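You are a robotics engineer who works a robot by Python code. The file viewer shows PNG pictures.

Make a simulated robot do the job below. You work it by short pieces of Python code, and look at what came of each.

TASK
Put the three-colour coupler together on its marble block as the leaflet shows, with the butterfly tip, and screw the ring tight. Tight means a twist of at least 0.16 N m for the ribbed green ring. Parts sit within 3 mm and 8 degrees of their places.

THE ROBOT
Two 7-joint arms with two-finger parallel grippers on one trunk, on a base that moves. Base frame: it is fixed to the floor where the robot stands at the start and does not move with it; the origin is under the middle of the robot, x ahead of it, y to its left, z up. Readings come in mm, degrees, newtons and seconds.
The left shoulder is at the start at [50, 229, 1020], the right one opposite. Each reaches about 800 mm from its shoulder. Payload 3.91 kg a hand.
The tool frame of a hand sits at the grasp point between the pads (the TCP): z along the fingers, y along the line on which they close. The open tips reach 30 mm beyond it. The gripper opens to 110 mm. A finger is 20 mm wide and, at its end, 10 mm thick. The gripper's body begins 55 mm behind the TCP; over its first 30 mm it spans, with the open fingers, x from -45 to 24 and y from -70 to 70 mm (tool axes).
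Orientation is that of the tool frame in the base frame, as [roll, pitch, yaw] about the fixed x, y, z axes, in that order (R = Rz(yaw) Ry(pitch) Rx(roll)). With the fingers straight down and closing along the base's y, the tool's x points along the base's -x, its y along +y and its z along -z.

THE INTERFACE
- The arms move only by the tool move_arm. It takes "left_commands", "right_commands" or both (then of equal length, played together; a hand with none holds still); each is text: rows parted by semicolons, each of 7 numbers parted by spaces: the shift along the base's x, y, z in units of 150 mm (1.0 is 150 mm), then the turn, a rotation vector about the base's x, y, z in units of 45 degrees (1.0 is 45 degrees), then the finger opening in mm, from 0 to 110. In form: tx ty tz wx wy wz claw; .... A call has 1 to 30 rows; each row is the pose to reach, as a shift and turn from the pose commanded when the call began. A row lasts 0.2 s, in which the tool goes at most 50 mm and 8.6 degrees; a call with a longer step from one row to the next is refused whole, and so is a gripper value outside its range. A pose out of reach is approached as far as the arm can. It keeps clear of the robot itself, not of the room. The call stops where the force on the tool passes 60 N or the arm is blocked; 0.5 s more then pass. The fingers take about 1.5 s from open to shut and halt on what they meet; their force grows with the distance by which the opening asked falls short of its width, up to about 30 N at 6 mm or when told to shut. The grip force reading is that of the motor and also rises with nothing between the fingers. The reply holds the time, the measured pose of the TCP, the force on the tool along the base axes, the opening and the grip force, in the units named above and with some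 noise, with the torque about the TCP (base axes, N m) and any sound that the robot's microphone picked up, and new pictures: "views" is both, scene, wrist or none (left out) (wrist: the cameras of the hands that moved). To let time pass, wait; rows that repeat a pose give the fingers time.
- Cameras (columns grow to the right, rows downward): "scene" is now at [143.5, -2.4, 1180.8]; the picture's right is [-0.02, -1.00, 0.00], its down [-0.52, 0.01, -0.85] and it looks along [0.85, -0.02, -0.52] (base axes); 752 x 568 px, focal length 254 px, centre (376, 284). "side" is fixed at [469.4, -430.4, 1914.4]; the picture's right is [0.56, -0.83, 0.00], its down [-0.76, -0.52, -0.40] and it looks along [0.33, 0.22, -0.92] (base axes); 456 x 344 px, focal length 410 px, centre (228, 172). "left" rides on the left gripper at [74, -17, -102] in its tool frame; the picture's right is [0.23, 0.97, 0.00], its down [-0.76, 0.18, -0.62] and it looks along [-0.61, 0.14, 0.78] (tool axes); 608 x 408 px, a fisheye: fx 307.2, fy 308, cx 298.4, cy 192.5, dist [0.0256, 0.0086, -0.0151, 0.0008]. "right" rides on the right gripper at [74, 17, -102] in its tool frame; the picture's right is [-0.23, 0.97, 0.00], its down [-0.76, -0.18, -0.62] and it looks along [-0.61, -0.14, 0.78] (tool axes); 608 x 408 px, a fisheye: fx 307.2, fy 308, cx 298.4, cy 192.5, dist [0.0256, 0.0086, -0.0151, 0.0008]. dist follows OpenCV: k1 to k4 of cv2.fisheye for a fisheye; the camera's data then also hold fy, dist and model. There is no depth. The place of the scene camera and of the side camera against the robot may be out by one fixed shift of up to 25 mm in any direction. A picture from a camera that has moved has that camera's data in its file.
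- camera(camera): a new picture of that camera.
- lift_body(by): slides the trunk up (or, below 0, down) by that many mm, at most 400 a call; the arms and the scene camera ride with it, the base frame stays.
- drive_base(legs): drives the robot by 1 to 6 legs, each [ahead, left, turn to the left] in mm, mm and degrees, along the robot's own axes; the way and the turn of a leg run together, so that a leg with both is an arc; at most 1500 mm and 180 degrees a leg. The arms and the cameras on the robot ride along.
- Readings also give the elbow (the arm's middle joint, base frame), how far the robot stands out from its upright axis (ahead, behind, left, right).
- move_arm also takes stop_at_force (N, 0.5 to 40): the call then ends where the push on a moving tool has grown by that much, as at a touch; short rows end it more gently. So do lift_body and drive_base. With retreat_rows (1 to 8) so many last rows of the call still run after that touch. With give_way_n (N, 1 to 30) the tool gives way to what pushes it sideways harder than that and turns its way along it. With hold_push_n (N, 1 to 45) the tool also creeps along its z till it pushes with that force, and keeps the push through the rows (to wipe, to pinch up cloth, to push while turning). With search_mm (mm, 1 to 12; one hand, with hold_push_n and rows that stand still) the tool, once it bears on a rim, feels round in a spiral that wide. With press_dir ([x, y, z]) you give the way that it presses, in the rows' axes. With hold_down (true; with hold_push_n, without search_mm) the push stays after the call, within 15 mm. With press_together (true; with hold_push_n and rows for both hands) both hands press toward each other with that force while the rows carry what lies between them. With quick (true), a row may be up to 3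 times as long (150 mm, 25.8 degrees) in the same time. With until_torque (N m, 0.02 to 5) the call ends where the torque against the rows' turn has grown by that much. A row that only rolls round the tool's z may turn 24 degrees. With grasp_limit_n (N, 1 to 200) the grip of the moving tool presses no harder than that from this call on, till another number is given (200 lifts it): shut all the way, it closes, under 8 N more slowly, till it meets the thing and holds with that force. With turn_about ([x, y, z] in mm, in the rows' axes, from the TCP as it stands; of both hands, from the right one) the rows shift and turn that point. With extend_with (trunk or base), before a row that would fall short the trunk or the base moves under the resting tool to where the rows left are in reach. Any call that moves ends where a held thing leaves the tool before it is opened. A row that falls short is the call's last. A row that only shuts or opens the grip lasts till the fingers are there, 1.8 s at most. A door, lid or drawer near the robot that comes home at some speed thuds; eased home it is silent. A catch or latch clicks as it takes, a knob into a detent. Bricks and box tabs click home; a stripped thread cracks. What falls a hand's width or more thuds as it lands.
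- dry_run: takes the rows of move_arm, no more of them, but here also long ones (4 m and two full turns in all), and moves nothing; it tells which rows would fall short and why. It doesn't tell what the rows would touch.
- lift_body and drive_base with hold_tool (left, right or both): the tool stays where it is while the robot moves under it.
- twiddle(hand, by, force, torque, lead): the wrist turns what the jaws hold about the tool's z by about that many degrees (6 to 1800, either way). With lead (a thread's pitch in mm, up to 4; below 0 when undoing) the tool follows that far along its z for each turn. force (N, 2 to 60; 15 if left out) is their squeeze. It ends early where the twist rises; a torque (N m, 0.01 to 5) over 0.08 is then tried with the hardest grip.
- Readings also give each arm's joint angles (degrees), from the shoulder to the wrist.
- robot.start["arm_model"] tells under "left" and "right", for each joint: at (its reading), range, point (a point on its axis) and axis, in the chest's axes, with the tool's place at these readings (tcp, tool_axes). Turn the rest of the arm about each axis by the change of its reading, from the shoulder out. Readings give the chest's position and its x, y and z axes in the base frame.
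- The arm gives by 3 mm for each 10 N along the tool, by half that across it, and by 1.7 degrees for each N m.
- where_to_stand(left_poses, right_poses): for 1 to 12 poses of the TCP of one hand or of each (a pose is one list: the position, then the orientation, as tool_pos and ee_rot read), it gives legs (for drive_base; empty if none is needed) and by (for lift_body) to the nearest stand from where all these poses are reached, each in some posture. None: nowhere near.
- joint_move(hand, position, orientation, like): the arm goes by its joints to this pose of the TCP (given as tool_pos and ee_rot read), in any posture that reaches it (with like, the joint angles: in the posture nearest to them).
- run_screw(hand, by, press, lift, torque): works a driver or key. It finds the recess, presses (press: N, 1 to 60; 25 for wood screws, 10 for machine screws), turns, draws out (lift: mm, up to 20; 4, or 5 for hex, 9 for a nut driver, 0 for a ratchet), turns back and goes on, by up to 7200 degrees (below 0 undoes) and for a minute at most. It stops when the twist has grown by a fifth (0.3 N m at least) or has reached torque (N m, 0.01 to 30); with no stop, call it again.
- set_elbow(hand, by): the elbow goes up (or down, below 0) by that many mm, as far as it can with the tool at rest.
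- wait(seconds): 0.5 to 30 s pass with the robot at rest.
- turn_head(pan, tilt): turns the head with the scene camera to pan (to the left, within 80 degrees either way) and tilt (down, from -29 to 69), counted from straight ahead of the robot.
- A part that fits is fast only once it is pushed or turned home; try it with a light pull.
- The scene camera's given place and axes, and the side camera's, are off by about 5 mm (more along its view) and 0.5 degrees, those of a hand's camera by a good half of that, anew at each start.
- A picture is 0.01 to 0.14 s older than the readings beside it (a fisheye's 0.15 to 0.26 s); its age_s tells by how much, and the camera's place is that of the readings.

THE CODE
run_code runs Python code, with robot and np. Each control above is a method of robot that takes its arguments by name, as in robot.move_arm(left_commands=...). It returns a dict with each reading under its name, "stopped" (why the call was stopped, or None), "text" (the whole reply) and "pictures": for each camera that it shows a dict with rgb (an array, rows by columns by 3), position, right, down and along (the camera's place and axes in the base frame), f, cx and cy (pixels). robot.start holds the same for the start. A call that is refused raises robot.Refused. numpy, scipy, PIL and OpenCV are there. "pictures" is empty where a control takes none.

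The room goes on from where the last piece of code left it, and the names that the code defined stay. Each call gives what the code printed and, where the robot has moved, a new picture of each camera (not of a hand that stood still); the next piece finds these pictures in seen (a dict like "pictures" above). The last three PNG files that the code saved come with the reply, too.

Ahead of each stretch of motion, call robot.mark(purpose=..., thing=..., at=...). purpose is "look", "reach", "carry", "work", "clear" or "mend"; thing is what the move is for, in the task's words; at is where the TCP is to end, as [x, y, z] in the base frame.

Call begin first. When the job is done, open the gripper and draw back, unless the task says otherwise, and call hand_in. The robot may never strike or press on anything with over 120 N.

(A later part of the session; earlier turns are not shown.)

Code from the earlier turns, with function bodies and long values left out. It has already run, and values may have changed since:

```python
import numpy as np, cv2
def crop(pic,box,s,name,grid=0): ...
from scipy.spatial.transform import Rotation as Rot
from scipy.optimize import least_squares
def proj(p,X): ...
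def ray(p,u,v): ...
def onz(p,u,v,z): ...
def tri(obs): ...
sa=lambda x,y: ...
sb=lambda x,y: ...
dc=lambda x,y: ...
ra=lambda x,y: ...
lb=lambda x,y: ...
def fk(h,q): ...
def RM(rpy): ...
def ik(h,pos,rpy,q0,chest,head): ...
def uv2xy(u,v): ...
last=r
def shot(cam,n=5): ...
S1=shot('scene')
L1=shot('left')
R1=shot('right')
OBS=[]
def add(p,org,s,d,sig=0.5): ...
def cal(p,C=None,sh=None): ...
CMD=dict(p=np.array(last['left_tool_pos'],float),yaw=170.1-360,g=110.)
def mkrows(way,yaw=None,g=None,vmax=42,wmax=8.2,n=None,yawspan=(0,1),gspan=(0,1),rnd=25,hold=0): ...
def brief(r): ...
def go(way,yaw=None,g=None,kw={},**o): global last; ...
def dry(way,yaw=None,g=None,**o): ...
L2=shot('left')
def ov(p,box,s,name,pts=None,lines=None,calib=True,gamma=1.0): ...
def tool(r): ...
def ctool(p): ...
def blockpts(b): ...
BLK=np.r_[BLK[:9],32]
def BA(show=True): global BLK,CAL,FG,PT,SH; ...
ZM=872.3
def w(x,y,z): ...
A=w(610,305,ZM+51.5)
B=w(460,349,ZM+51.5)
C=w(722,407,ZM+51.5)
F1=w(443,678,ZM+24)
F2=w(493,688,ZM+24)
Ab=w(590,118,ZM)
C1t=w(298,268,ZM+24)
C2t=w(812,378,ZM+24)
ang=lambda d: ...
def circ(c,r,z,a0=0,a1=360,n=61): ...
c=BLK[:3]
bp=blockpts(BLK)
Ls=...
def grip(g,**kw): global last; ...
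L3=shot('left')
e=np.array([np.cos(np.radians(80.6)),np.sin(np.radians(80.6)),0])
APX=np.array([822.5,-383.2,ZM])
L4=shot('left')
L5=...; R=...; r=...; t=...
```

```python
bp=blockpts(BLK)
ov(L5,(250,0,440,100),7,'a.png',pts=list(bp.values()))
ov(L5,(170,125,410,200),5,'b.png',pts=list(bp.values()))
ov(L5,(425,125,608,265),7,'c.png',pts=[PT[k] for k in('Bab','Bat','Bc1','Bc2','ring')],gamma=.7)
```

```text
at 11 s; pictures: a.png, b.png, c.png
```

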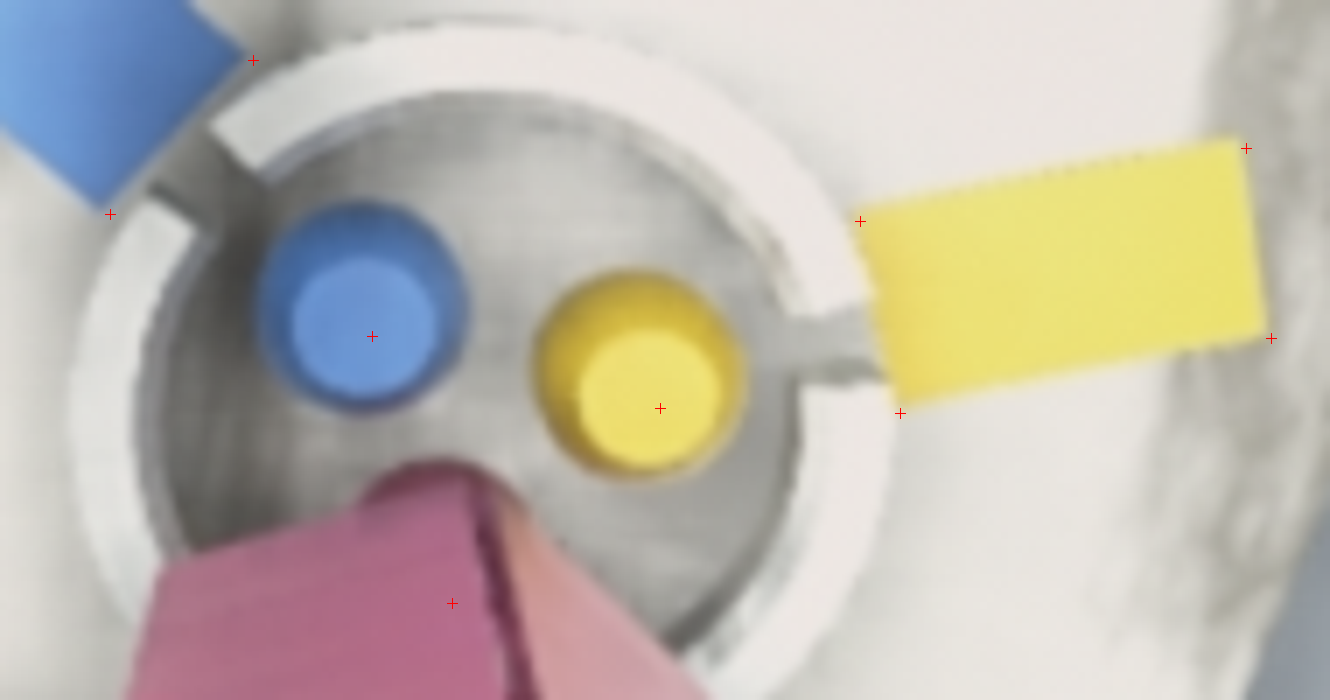

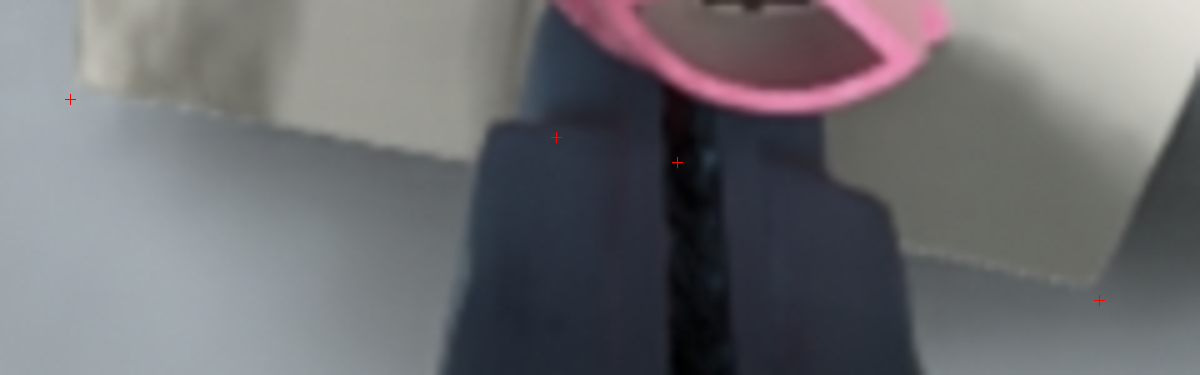

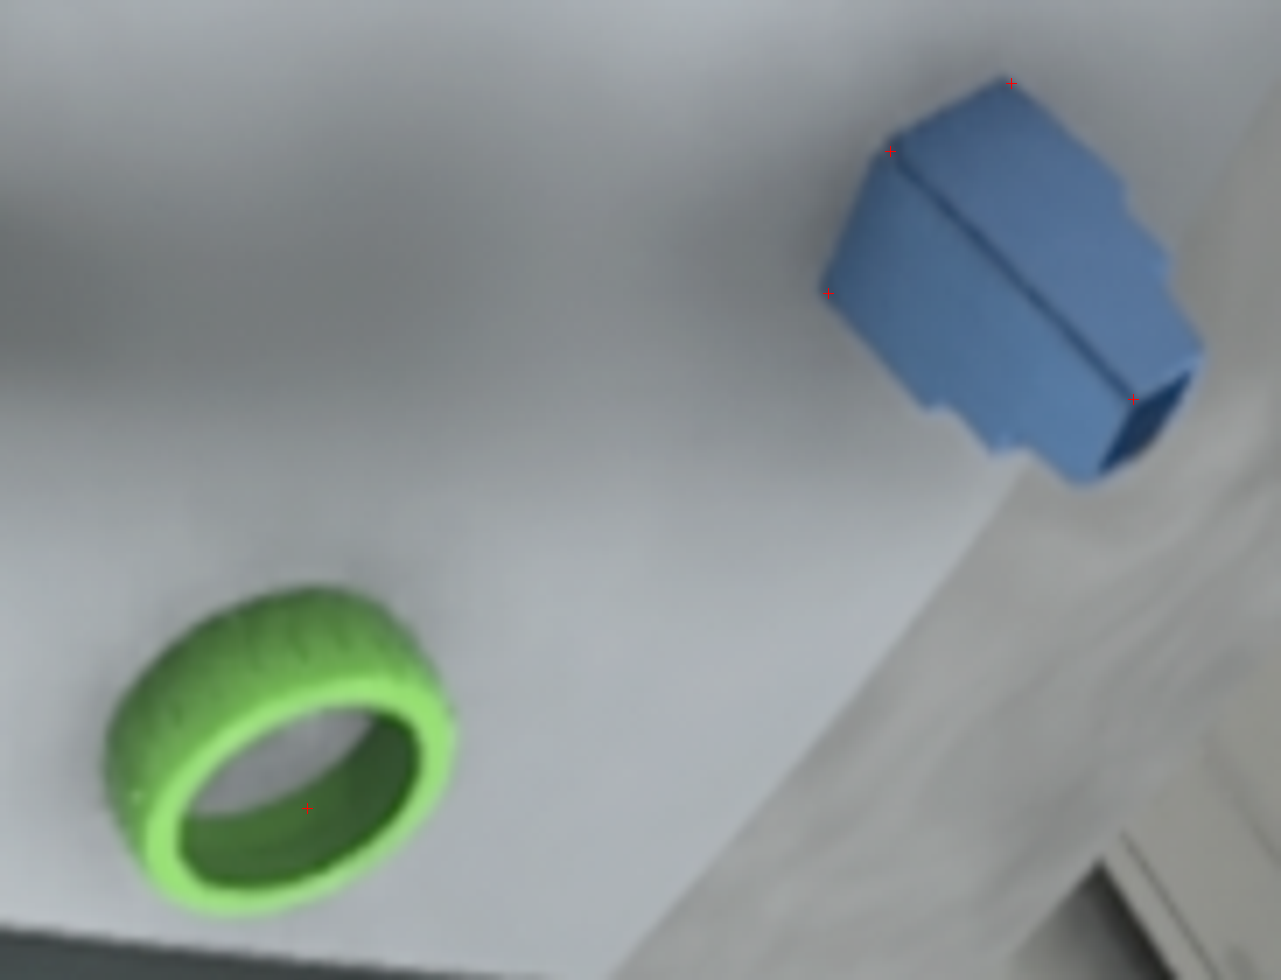

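```python
add(L5,(250,0),7,dict(pegB=(363,326),pegY=(649,397),b3=(247,53),b4=(98,210),y1=(1241,135),y2=(1269,335),y3=(897,408),y4=(857,207)),0.35)
add(L5,(170,125),5,dict(BR=(77,90),BL=(1097,290)),2)
add(L5,(425,125),7,dict(Bab=(883,143),Bat=(1131,395),Bc1=(1004,73),Bc2=(817,290),ring=(299,795)),0.7)
OBS=[(o[:4]+(2.0,) if o[0] in('BR','FR') and o[1] is L2 else o) for o in OBS]
BA()
# segment in hand: top opening corners, z in tool from the grasp
def intool(p,u,v,zt):
    t,R=ctool(p);q=cal(p);o=R.T@(q['position']-t);d=R.T@ray(q,u,v);return o+d*(zt-o[2])/d[2]
for n,(a,b) in dict(A=((610,305),(541,492)),B=((460,349),(389,531)),C=((722,407),(644,587)),F=((468,683),(396,761)),Ab=((590,118),(503,248))).items():
    print(n,tri([(cal(L2),230+a[0]/7,30+a[1]/7),(cal(L3),220+b[0]/5,20+b[1]/5)]))
ov(L5,(260,55,370,155),10,'a.png')
ov(L4,(260,55,370,155),10,'b.png',gamma=.7)
```

```text
rms 0.6855785488500136
{'scene': array([ 0.12,  0.28,  6.05, -0.03,  0.42, -0.24]), 'side': array([-1.37, -0.42, -1.49, -0.18, -0.33,  0.07]), 'left': array([-2.  ,  1.04,  2.52, -0.1 ,  0.05,  0.05]), 'right': array([-2.82,  1.19, -7.54, -0.01, -0.17, -0.25])} [15.46 14.38 -8.34] [ 9.8   1.   30.25]
left sd [0.21 0.52 0.8  0.1  0.06 0.06]
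blk [ 670.74 -232.77  897.94   -9.75   69.43   62.09    8.01   12.1    10.27   31.14] [0.41 0.35 0.91 0.1  0.18 0.18 0.08 0.13 0.36 0.12]
finger res [-0.15  0.25 -0.19  0.12 -0.27  0.21 -0.25  0.54  0.11 -0.25 -0.1  -0.17  0.1  -0.45]
view offs [('left', [-0.1, 0.0, -0.0]), ('left', [0.1, 0.1, -0.0]), ('left', [-0.2, -0.5, -0.2]), ('left', [0.3, 0.4, 0.2])]
Bab [716.78 -17.26 871.38]
Bat [716.64 -17.68 923.65]
Bc1 [703.86   0.29 871.26]
Bc2 [738.57 -16.69 871.83]
Pc [ 806.06 -368.62  871.24]
Pfb [ 828.38 -339.83  871.79]
Pft [ 829.35 -340.18  895.52]
Yfb [ 824.06 -252.72  872.25]
Yft [ 824.98 -253.46  895.52]
ring [816.77 -75.5  886.96]
tipB [917.99 -38.73 914.17]
tipS [ 734.62 -390.97  915.45]
out Bat left [ 1.26 -0.2 ]
A (array([ 822.64, -380.3 ,  922.13]), array([0.2, 0.2]))
B (array([ 832.13, -376.32,  921.07]), array([0.1, 0.1]))
C (array([ 815.  , -374.31,  923.1 ]), array([0.2, 0.2]))
F (array([ 829.53, -338.26,  893.1 ]), array([0.1, 0.1]))
Ab (array([ 821.6 , -380.64,  864.58]), array([0.1, 0.1]))
at 11 s; pictures: a.png, b.png
```

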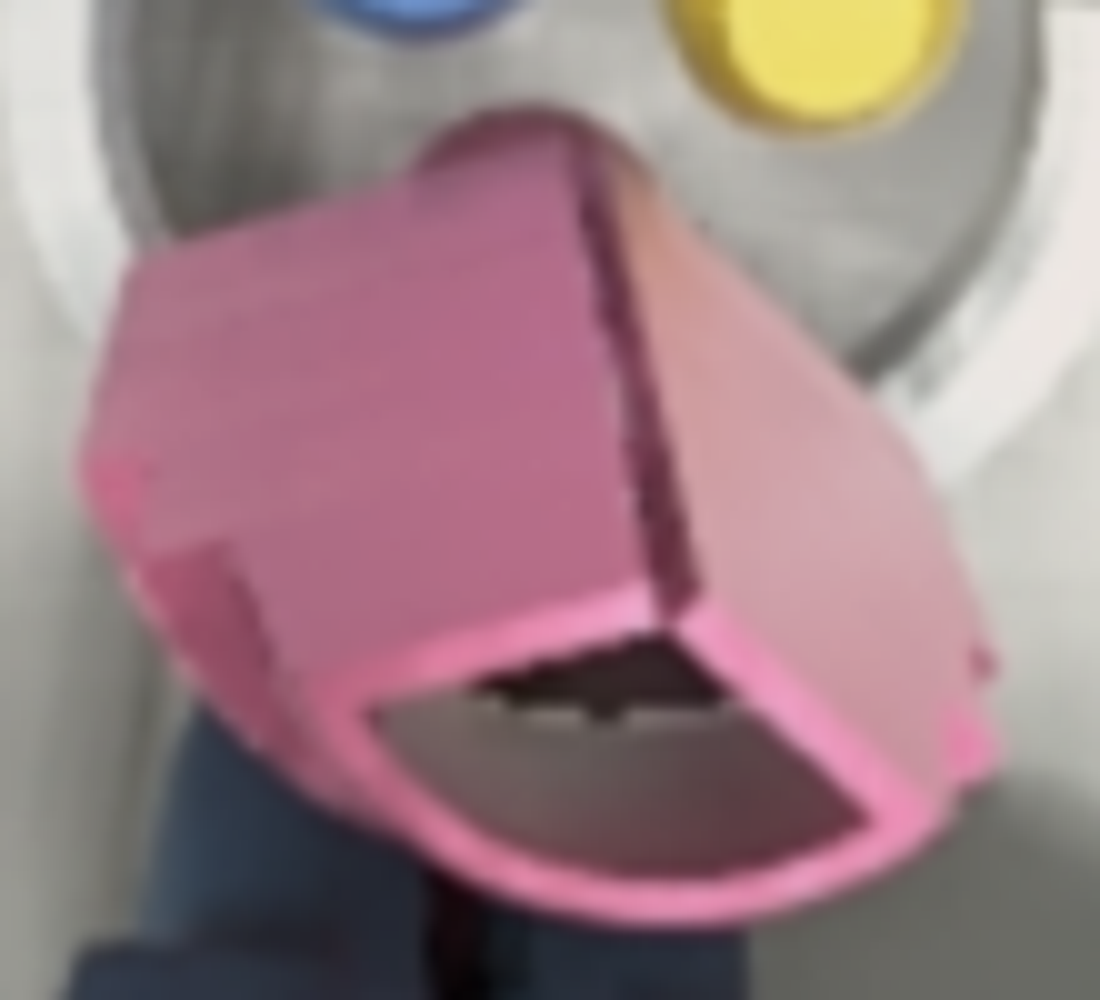

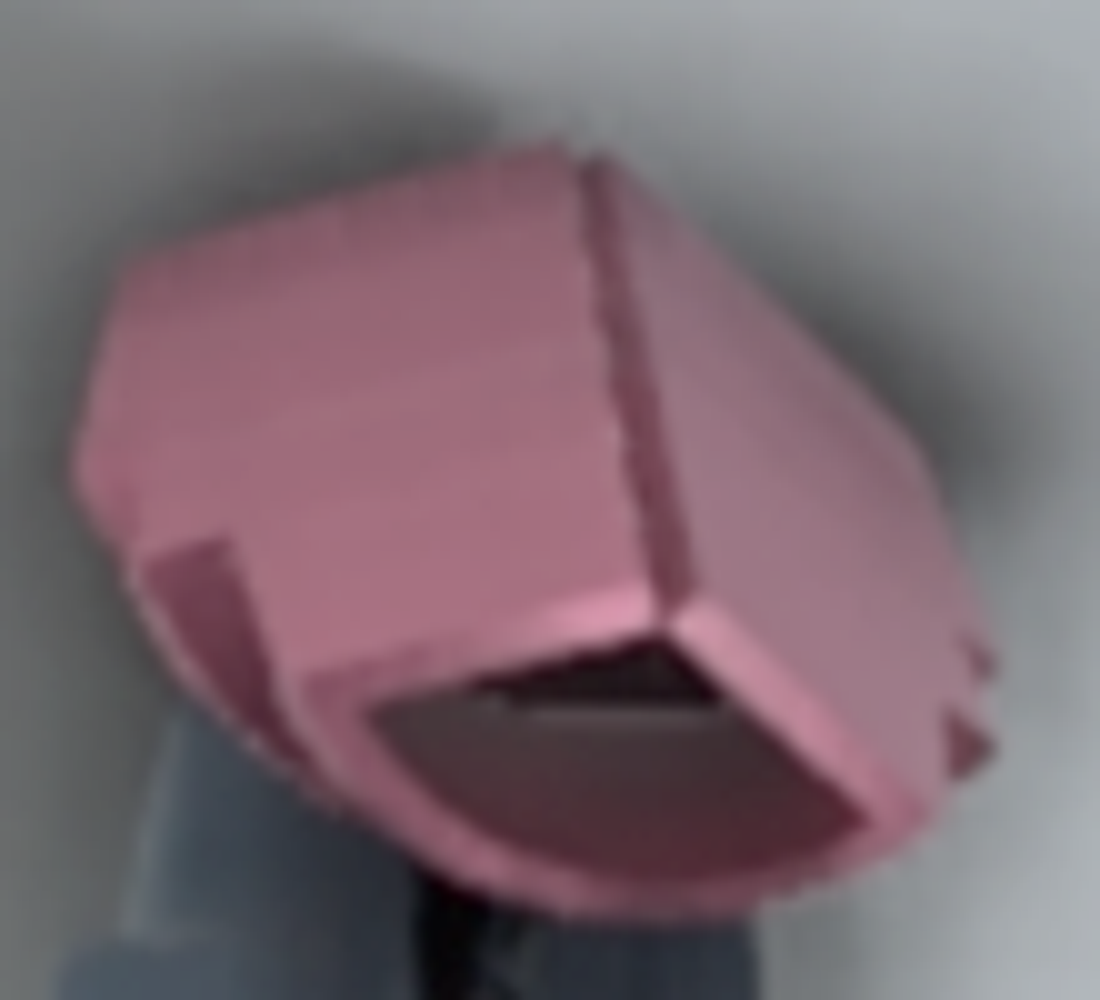

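```python
def isect(a,b,c,d):
    s=np.linalg.solve(np.c_[(b-a)[:2],(c-d)[:2]],(c-a)[:2]);return a+(b-a)*s[0]
def cfit(P):
    P=np.array(P)[:,:2];s=np.linalg.lstsq(np.c_[2*P,np.ones(len(P))],(P**2).sum(1),rcond=None)[0];return s[:2],np.sqrt(s[2]+s[0]**2+s[1]**2)
it=lambda xy,z:intool(L4,260+xy[0]/10,55+xy[1]/10,z)
for z,P in((-10.3,[(310,675),(640,580),(703,596),(935,805)]),(41.5,[(125,270),(562,138),(612,152),(915,450)])):
    Q=[it(p,z) for p in P];X=isect(*Q);print(X,ang(Q[0]-Q[1]),ang(Q[3]-Q[2]),np.linalg.norm(Q[0]-X),np.linalg.norm(Q[3]-X))
print(cfit([it(p,-10.3) for p in[(362,712),(430,795),(540,862),(660,882),(780,865),(873,825)]]))
t,R=ctool(L5);print('R',Rot.from_matrix(R).as_euler('xyz',degrees=True))
cen=BLK[:3]-[0.3,0.4,0.2];print('block centre in tool',R.T@(cen-t))
print('apex world',t+R@[35.0,0,41.5],'centre',cen)
```

```text
[ 34.6  -0.4 -10.3] -121.04398807563231 119.1840985903518 12.218419309283501 12.42097307160091
[34.65 -0.04 41.5 ] -120.61692758644894 120.75288082537604 22.974423833475246 23.005510417714884
(array([34.52, -0.13]), np.float64(11.336576863652581))
R [-179.93    0.02  170.43]
block centre in tool [34.53  1.06 62.75]
apex world [ 669.79 -234.11  918.99] centre [ 670.44 -233.17  897.74]
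at 11 s; pictures: none, as the robot has not moved
```

```python
robot.mark(purpose="carry",thing="pink coupler segment",at=[705.8,-237.4,938.5])
r=go([[705.8,-237.4,953],[705.8,-237.4,937.5]],yaw=-189.9,vmax=5,rnd=3,kw=dict(stop_at_force=7))
L6=shot('left');S6=shot('scene');R6=shot('right');t,R=ctool(L6);print('tool',t,ang(R[:,0]),'apex',t+R@[34.8,-.1,41.5],BLK[:3])
ov(L6,(230,0,440,170),6,'a.png',pts=list(blockpts(BLK).values()))
ov(S6,(290,320,370,415),11,'b.png')
```

```text
stopped: stopped in row 7 (left hand): the force on the tool changed by as much as was asked; the commanded pose now lies on the row's line, as far along as the tool got
t 13.5; left_tool_pos [705.6, -237.5, 941.2]; left_ee_rot [-179.8, 0.0, 170.0]; left_ft_force [0.4, -0.3, 0.7]; left_torque [-0.01, -0.01, 0.01]; left_grip_width 2.8; left_grasp_force 30.8; left_joint angles [126.1, 24.6, -111.5, 106.1, -59.5, 77.5, -108.3]; left_elbow [645.5, 52.4, 1183.6]; chest position [302.8, -234.4, 1020.2]; 
>> left joints allow a turn about the tool's z of: [70.0, -310.0]
>> stopped in row 7 (left hand): the force on the tool changed by as much as was asked; the commanded pose now lies on the row's line, as far along as the tool got
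rows 7 cmd {'p': array([ 705.8, -237.4,  937.5]), 'yaw': -189.9, 'g': 0} err [-0.2 -0.1  3.7]
tool [ 704.16 -239.06  942.51] 169.9698077495154 apex [ 669.89 -233.27  900.97] [ 670.74 -232.77  897.94]
at 13 s; pictures: scene, left, side, a.png, b.png
```

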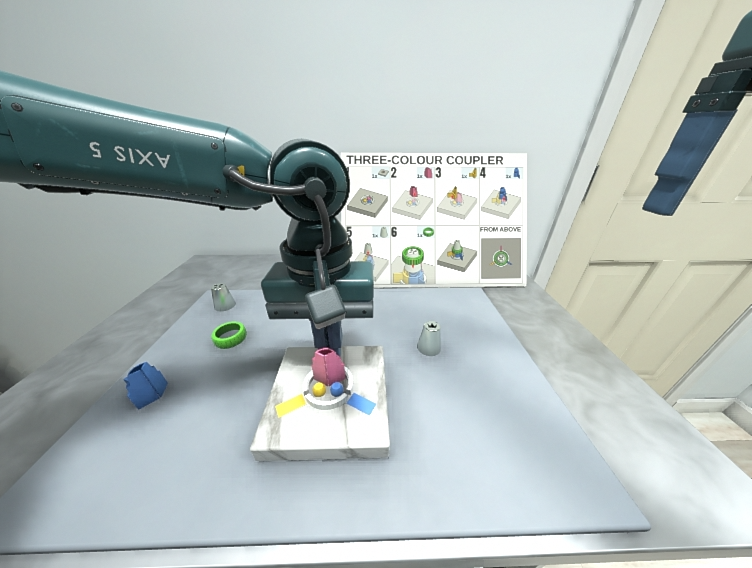

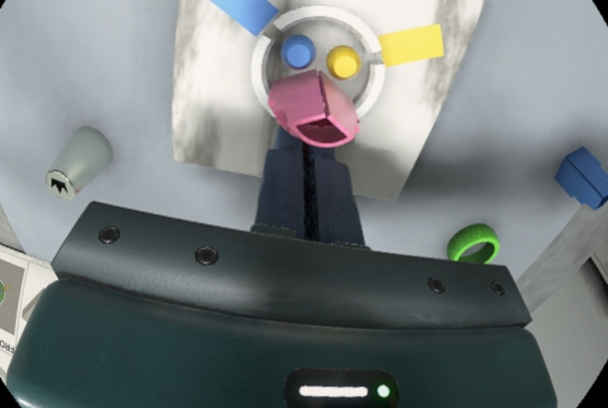

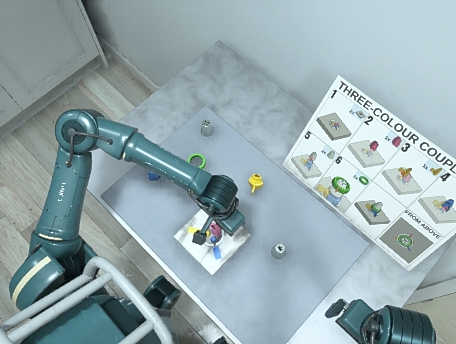

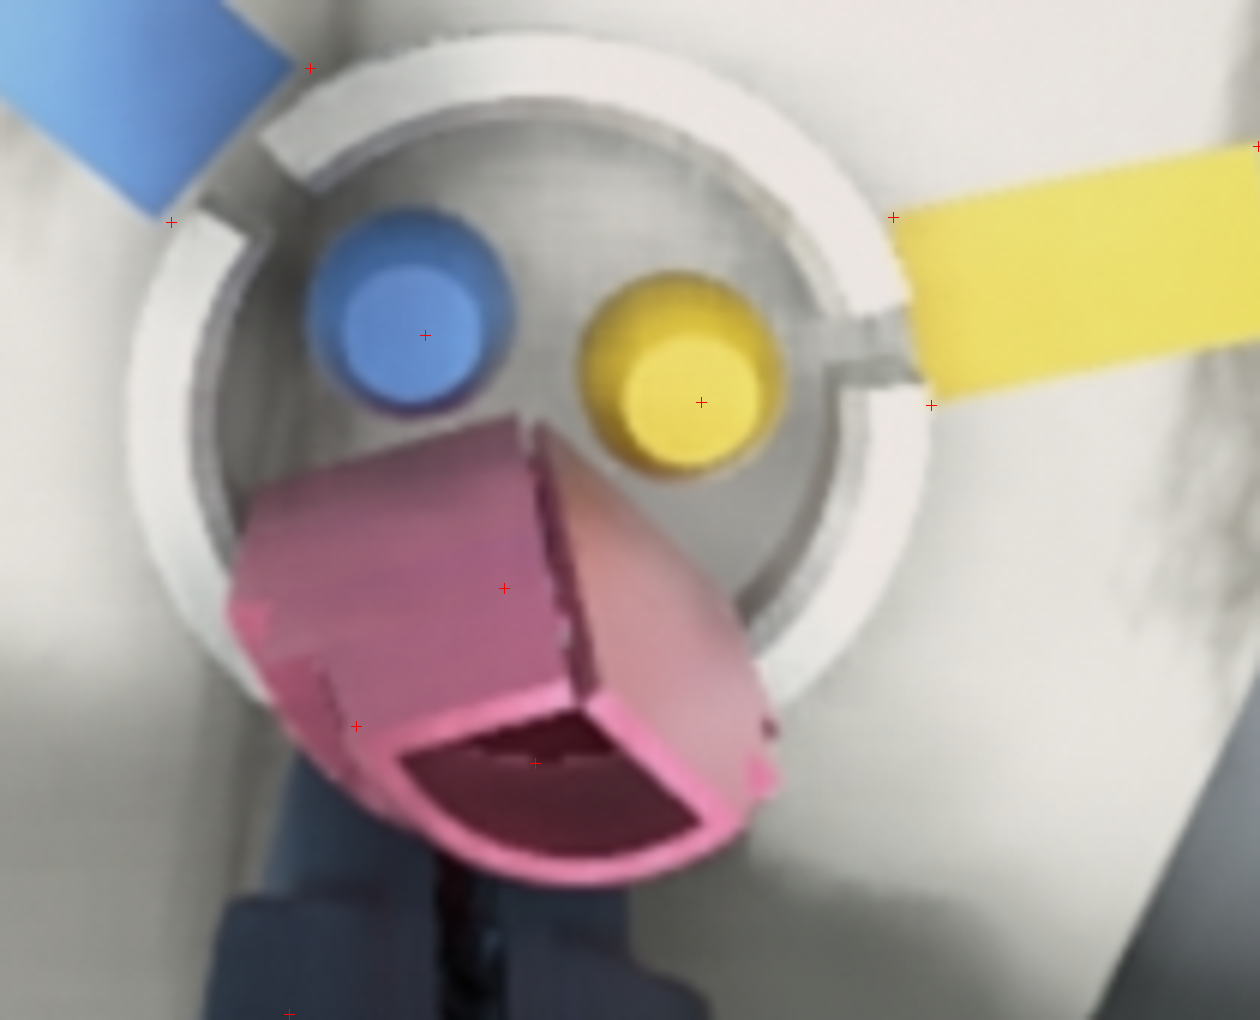

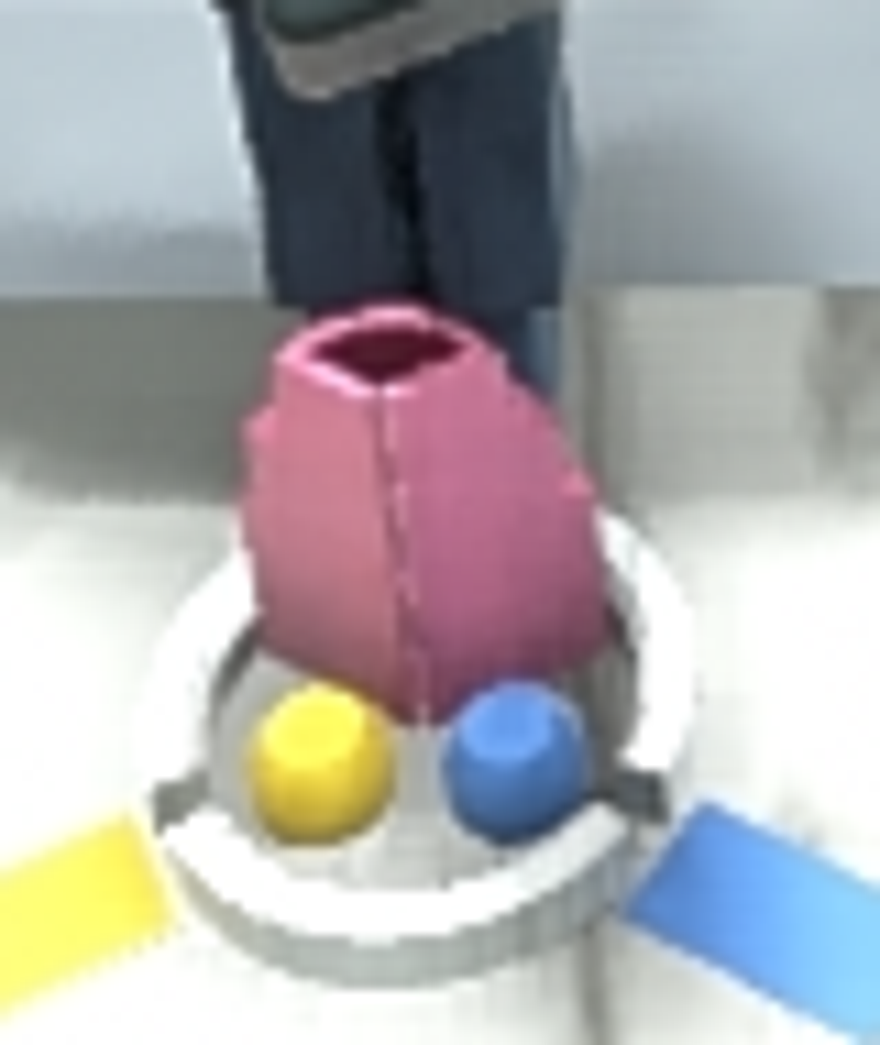

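```python
def pnp_shift(p,org,s,d):
    bp=blockpts(BLK);q=cal(p)
    f=lambda x:np.concatenate([proj(q,bp[k]-x)[0]-(np.array(org)+np.array(v)/s) for k,v in d.items()])
    r=least_squares(f,np.zeros(3));print('shift',r.x,'res',np.abs(r.fun).max());p2=dict(p);p2['position']=p['position']+r.x;return p2
L6c=pnp_shift(L6,(230,0),6,dict(pegB=(411,333),pegY=(690,400),b3=(296,64),b4=(156,220),y3=(928,405),y4=(889,214),y1=(1262,140)))
t,R=ctool(L6c);print('tool',t,'apex',t+R@[34.8,-.1,41.5],BLK[:3])
print(tri([(cal(L6c),230+530/6,415/6),(cal(S6),290+421/11,320+730/11)]),tri([(cal(L6c),230+583/6,710/6),(cal(S6),290+380/11,320+386/11)]))
def segwire(c,a,dz=0):
    c=np.array(c)+[0,0,dz];Rz=RM([0,0,a]);pr=[(0,0),(23,0),(23,24),(19,24),(19,35),(15.5,35),(12.5,52),(0,52),(0,0)]
    L=[np.array([c+RM([0,0,a+s])@[r,0,z] for r,z in pr]) for s in(60,-60)]
    L+=[np.array([c+Rz@[r,0,z] for r,z in[(23,0),(44,0),(44,24),(23,24)]]),circ(c,12.5,c[2]+52,a-60,a+60),circ(c,23,c[2]+24,a-60,a+60)]
    return L
ov(R6,(530,0,608,80),12,'a.png',lines=segwire(BLK[:3],BLK[3]))
ov(S6,(290,320,370,415),11,'b.png',lines=segwire(BLK[:3],BLK[3]),pts=list(blockpts(BLK).values()))
ov(L6c,(230,0,440,170),6,'c.png',lines=segwire(BLK[:3],BLK[3]))
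```

```text
shift [ 0.61  1.02 -2.26] res 0.4712289373163685
tool [ 704.77 -238.05  940.25] apex [ 670.5  -232.25  898.71] [ 670.74 -232.77  897.94]
(array([ 671.15, -232.19,  899.08]), array([0.3, 0.3])) (array([ 671.9 , -232.54,  952.54]), array([0.1, 0.1]))
at 13 s; pictures: a.png, b.png, c.png
```

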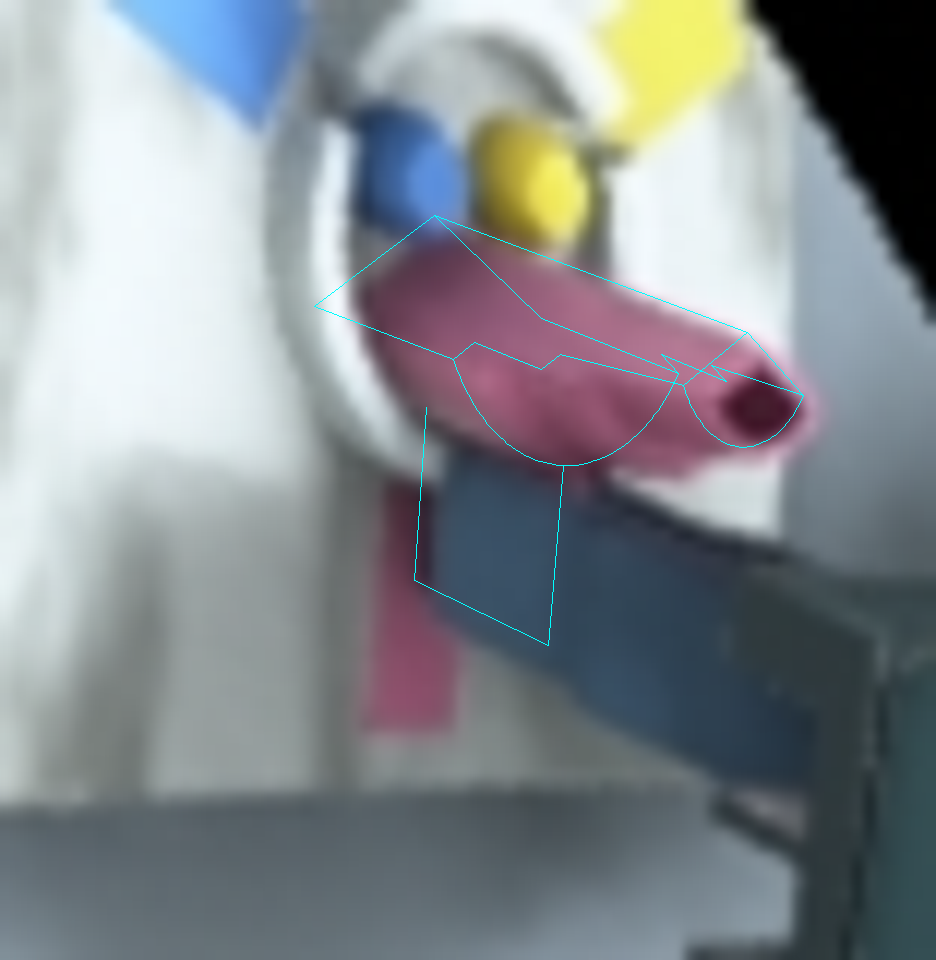

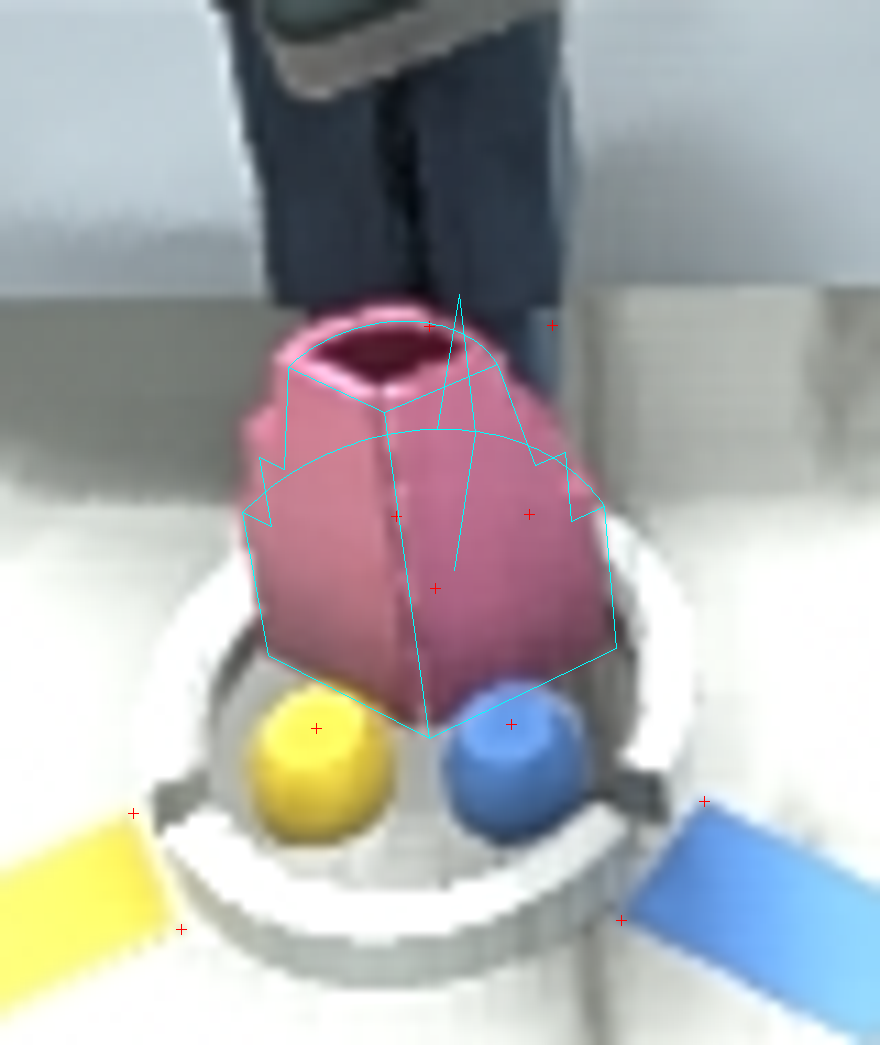

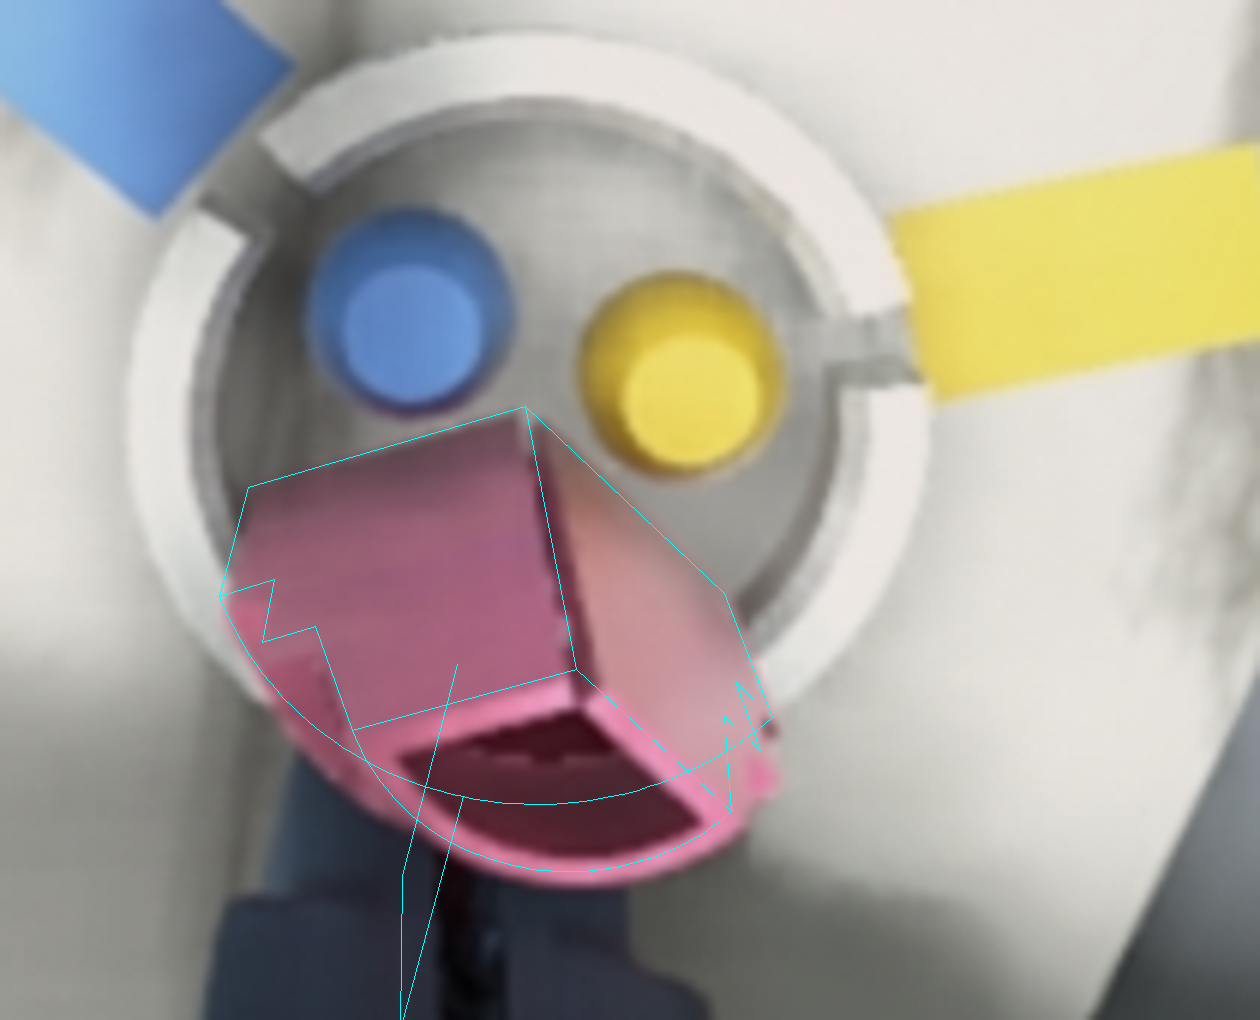

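```python
robot.mark(purpose="work",thing="pink coupler segment",at=[705.8,-237.4,939.5])
r=robot.move_arm(left_commands=';'.join(["0 0 0 0 0 0 0"]*4),hold_push_n=12);last=r;brief(r)
L7=shot('left');S7=shot('scene');t,R=ctool(L7);print('tool',t,ang(R[:,0]))
ov(L7,(230,0,440,170),6,'a.png',pts=list(blockpts(BLK).values()))
ov(S7,(290,320,370,415),11,'b.png',lines=segwire(BLK[:3],BLK[3]))
```

```text
stopped: None
t 14.5; left_tool_pos [705.7, -237.5, 941.0]; left_ee_rot [-179.8, -0.1, 170.1]; left_ft_force [0.0, 1.2, 11.5]; left_torque [0.07, 0.15, -0.01]; left_grip_width 2.8; left_grasp_force 29.4; left_joint angles [125.9, 24.6, -111.3, 105.9, -59.5, 77.7, -108.3]; left_elbow [648.7, 53.3, 1185.0]; chest position [302.3, -234.3, 1020.2]; 
>> left_mean force: [0.74, 1.3, 11.27]
>> right_mean force: [-0.28, -0.02, -0.28]
>> left joints allow a turn about the tool's z of: [70.0, -310.0]
tool [ 704.47 -239.19  941.4 ] 170.0495562053678
at 15 s; pictures: scene, side, a.png, b.png
```

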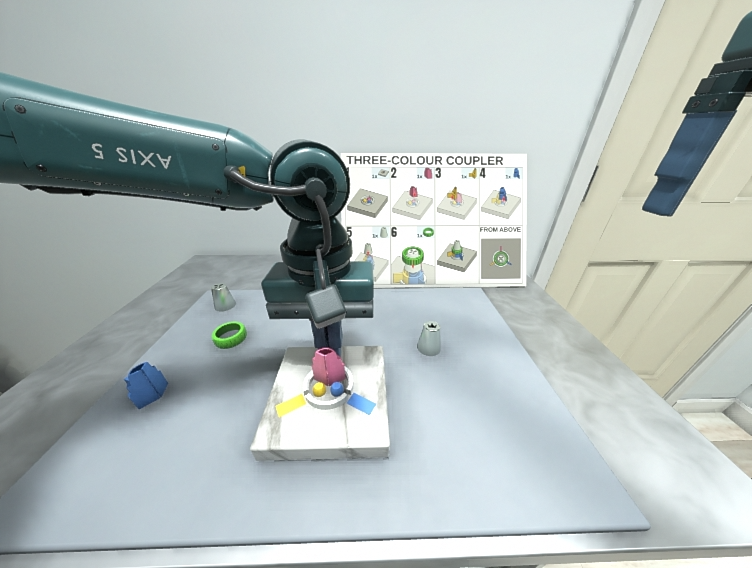

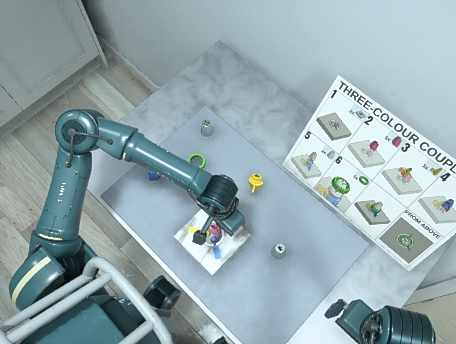

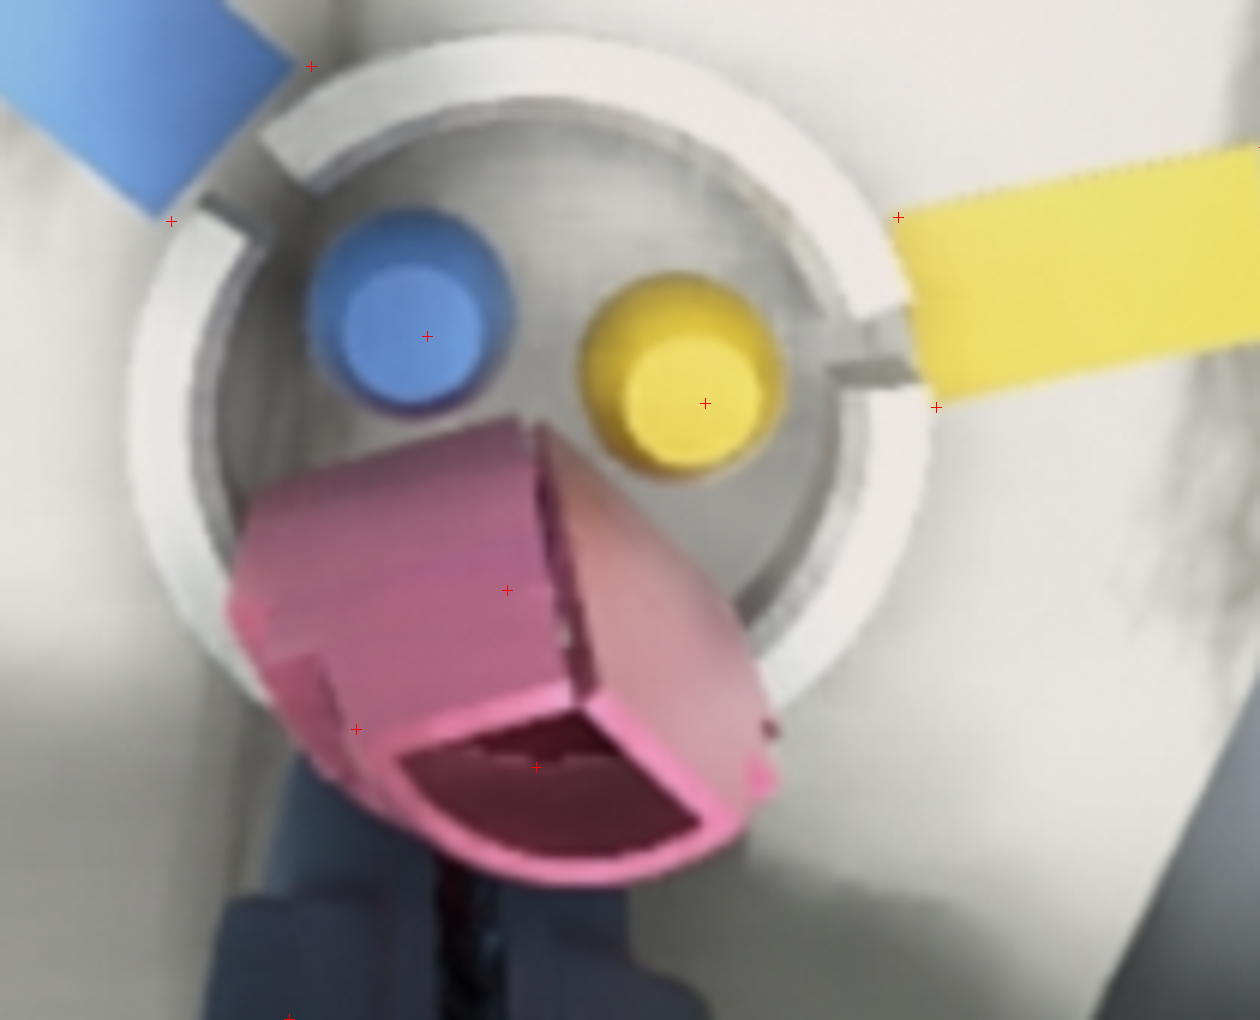

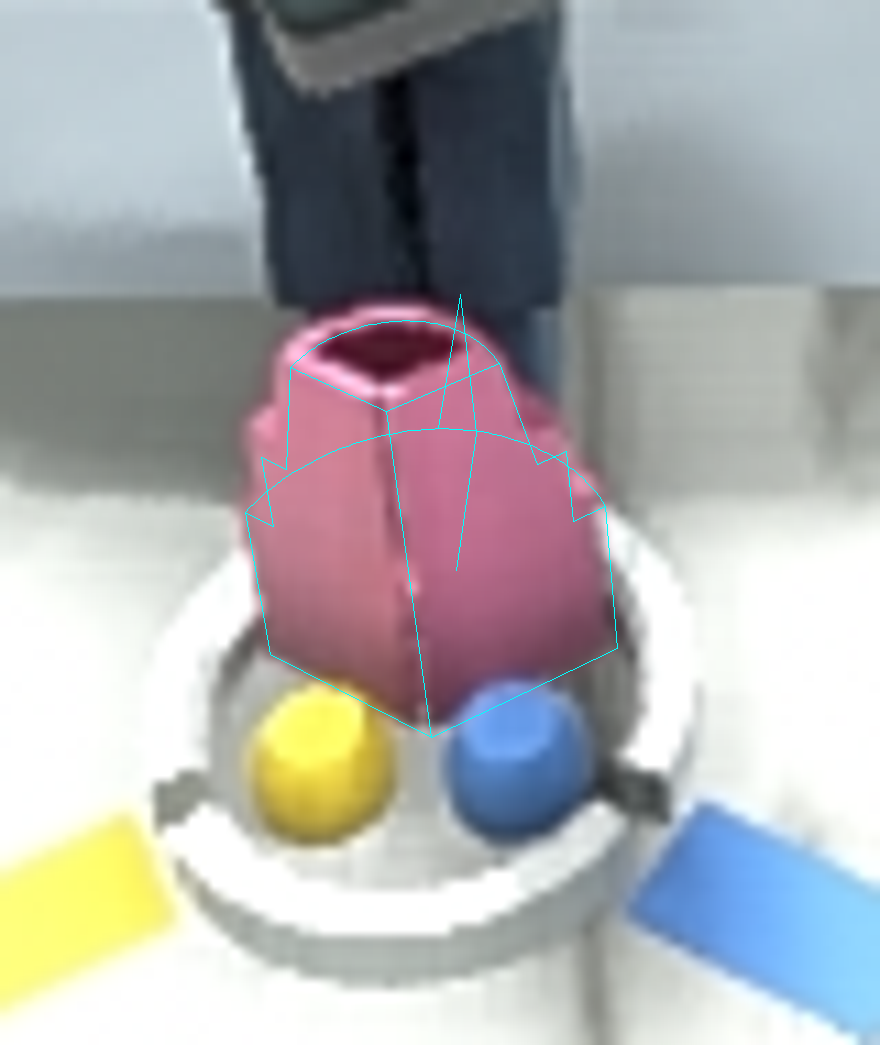

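```python
ZM=871.6
def segwire(c,a,dz=0):
    c=np.array(c)+[0,0,dz];Rz=RM([0,0,a]);pr=[(0,0),(22.6,0),(22.6,25),(18.5,25),(18.5,37),(15,37),(12.5,53),(0,53),(0,0)]
    L=[np.array([c+RM([0,0,a+s])@[r,0,z] for r,z in pr]) for s in(60,-60)]
    L+=[np.array([c+Rz@[r,y,z] for r,z in[(23,0),(44,0),(44,24),(23,24)]]) for y in(2,-2)]+[circ(c,12.5,c[2]+53,a-60,a+60),circ(c,22.6,c[2]+25,a-60,a+60)]
    return L
un=lambda a:np.array([np.cos(np.radians(a)),np.sin(np.radians(a)),0])
root,_=tri([(cal(L1),125+782/6,776/6),(cal(R1),450+760/7,897/7),(cal(S1),245+530/6,275+176/6)]);print(root,_,ang(PT['Yft']-root))
ya=-159.;YA=np.array([824.5,-253.1,ZM])-44*un(ya);print(YA)
ov(L1,(235,100,280,160),16,'a.png',lines=segwire(YA,ya))
ov(R1,(535,105,585,155),18,'b.png',lines=segwire(YA,ya))
ov(S1,(310,278,352,328),18,'c.png',lines=segwire(YA,ya))
print(ang(PT['Bc1']-PT['Bc2'])-90)
```

```text
[ 845.02 -247.36  896.03] [0.2 0.2 0.3] -163.07937391048193
[ 865.58 -237.33  871.6 ]
63.936101541002245
at 15 s; pictures: a.png, b.png, c.png
```

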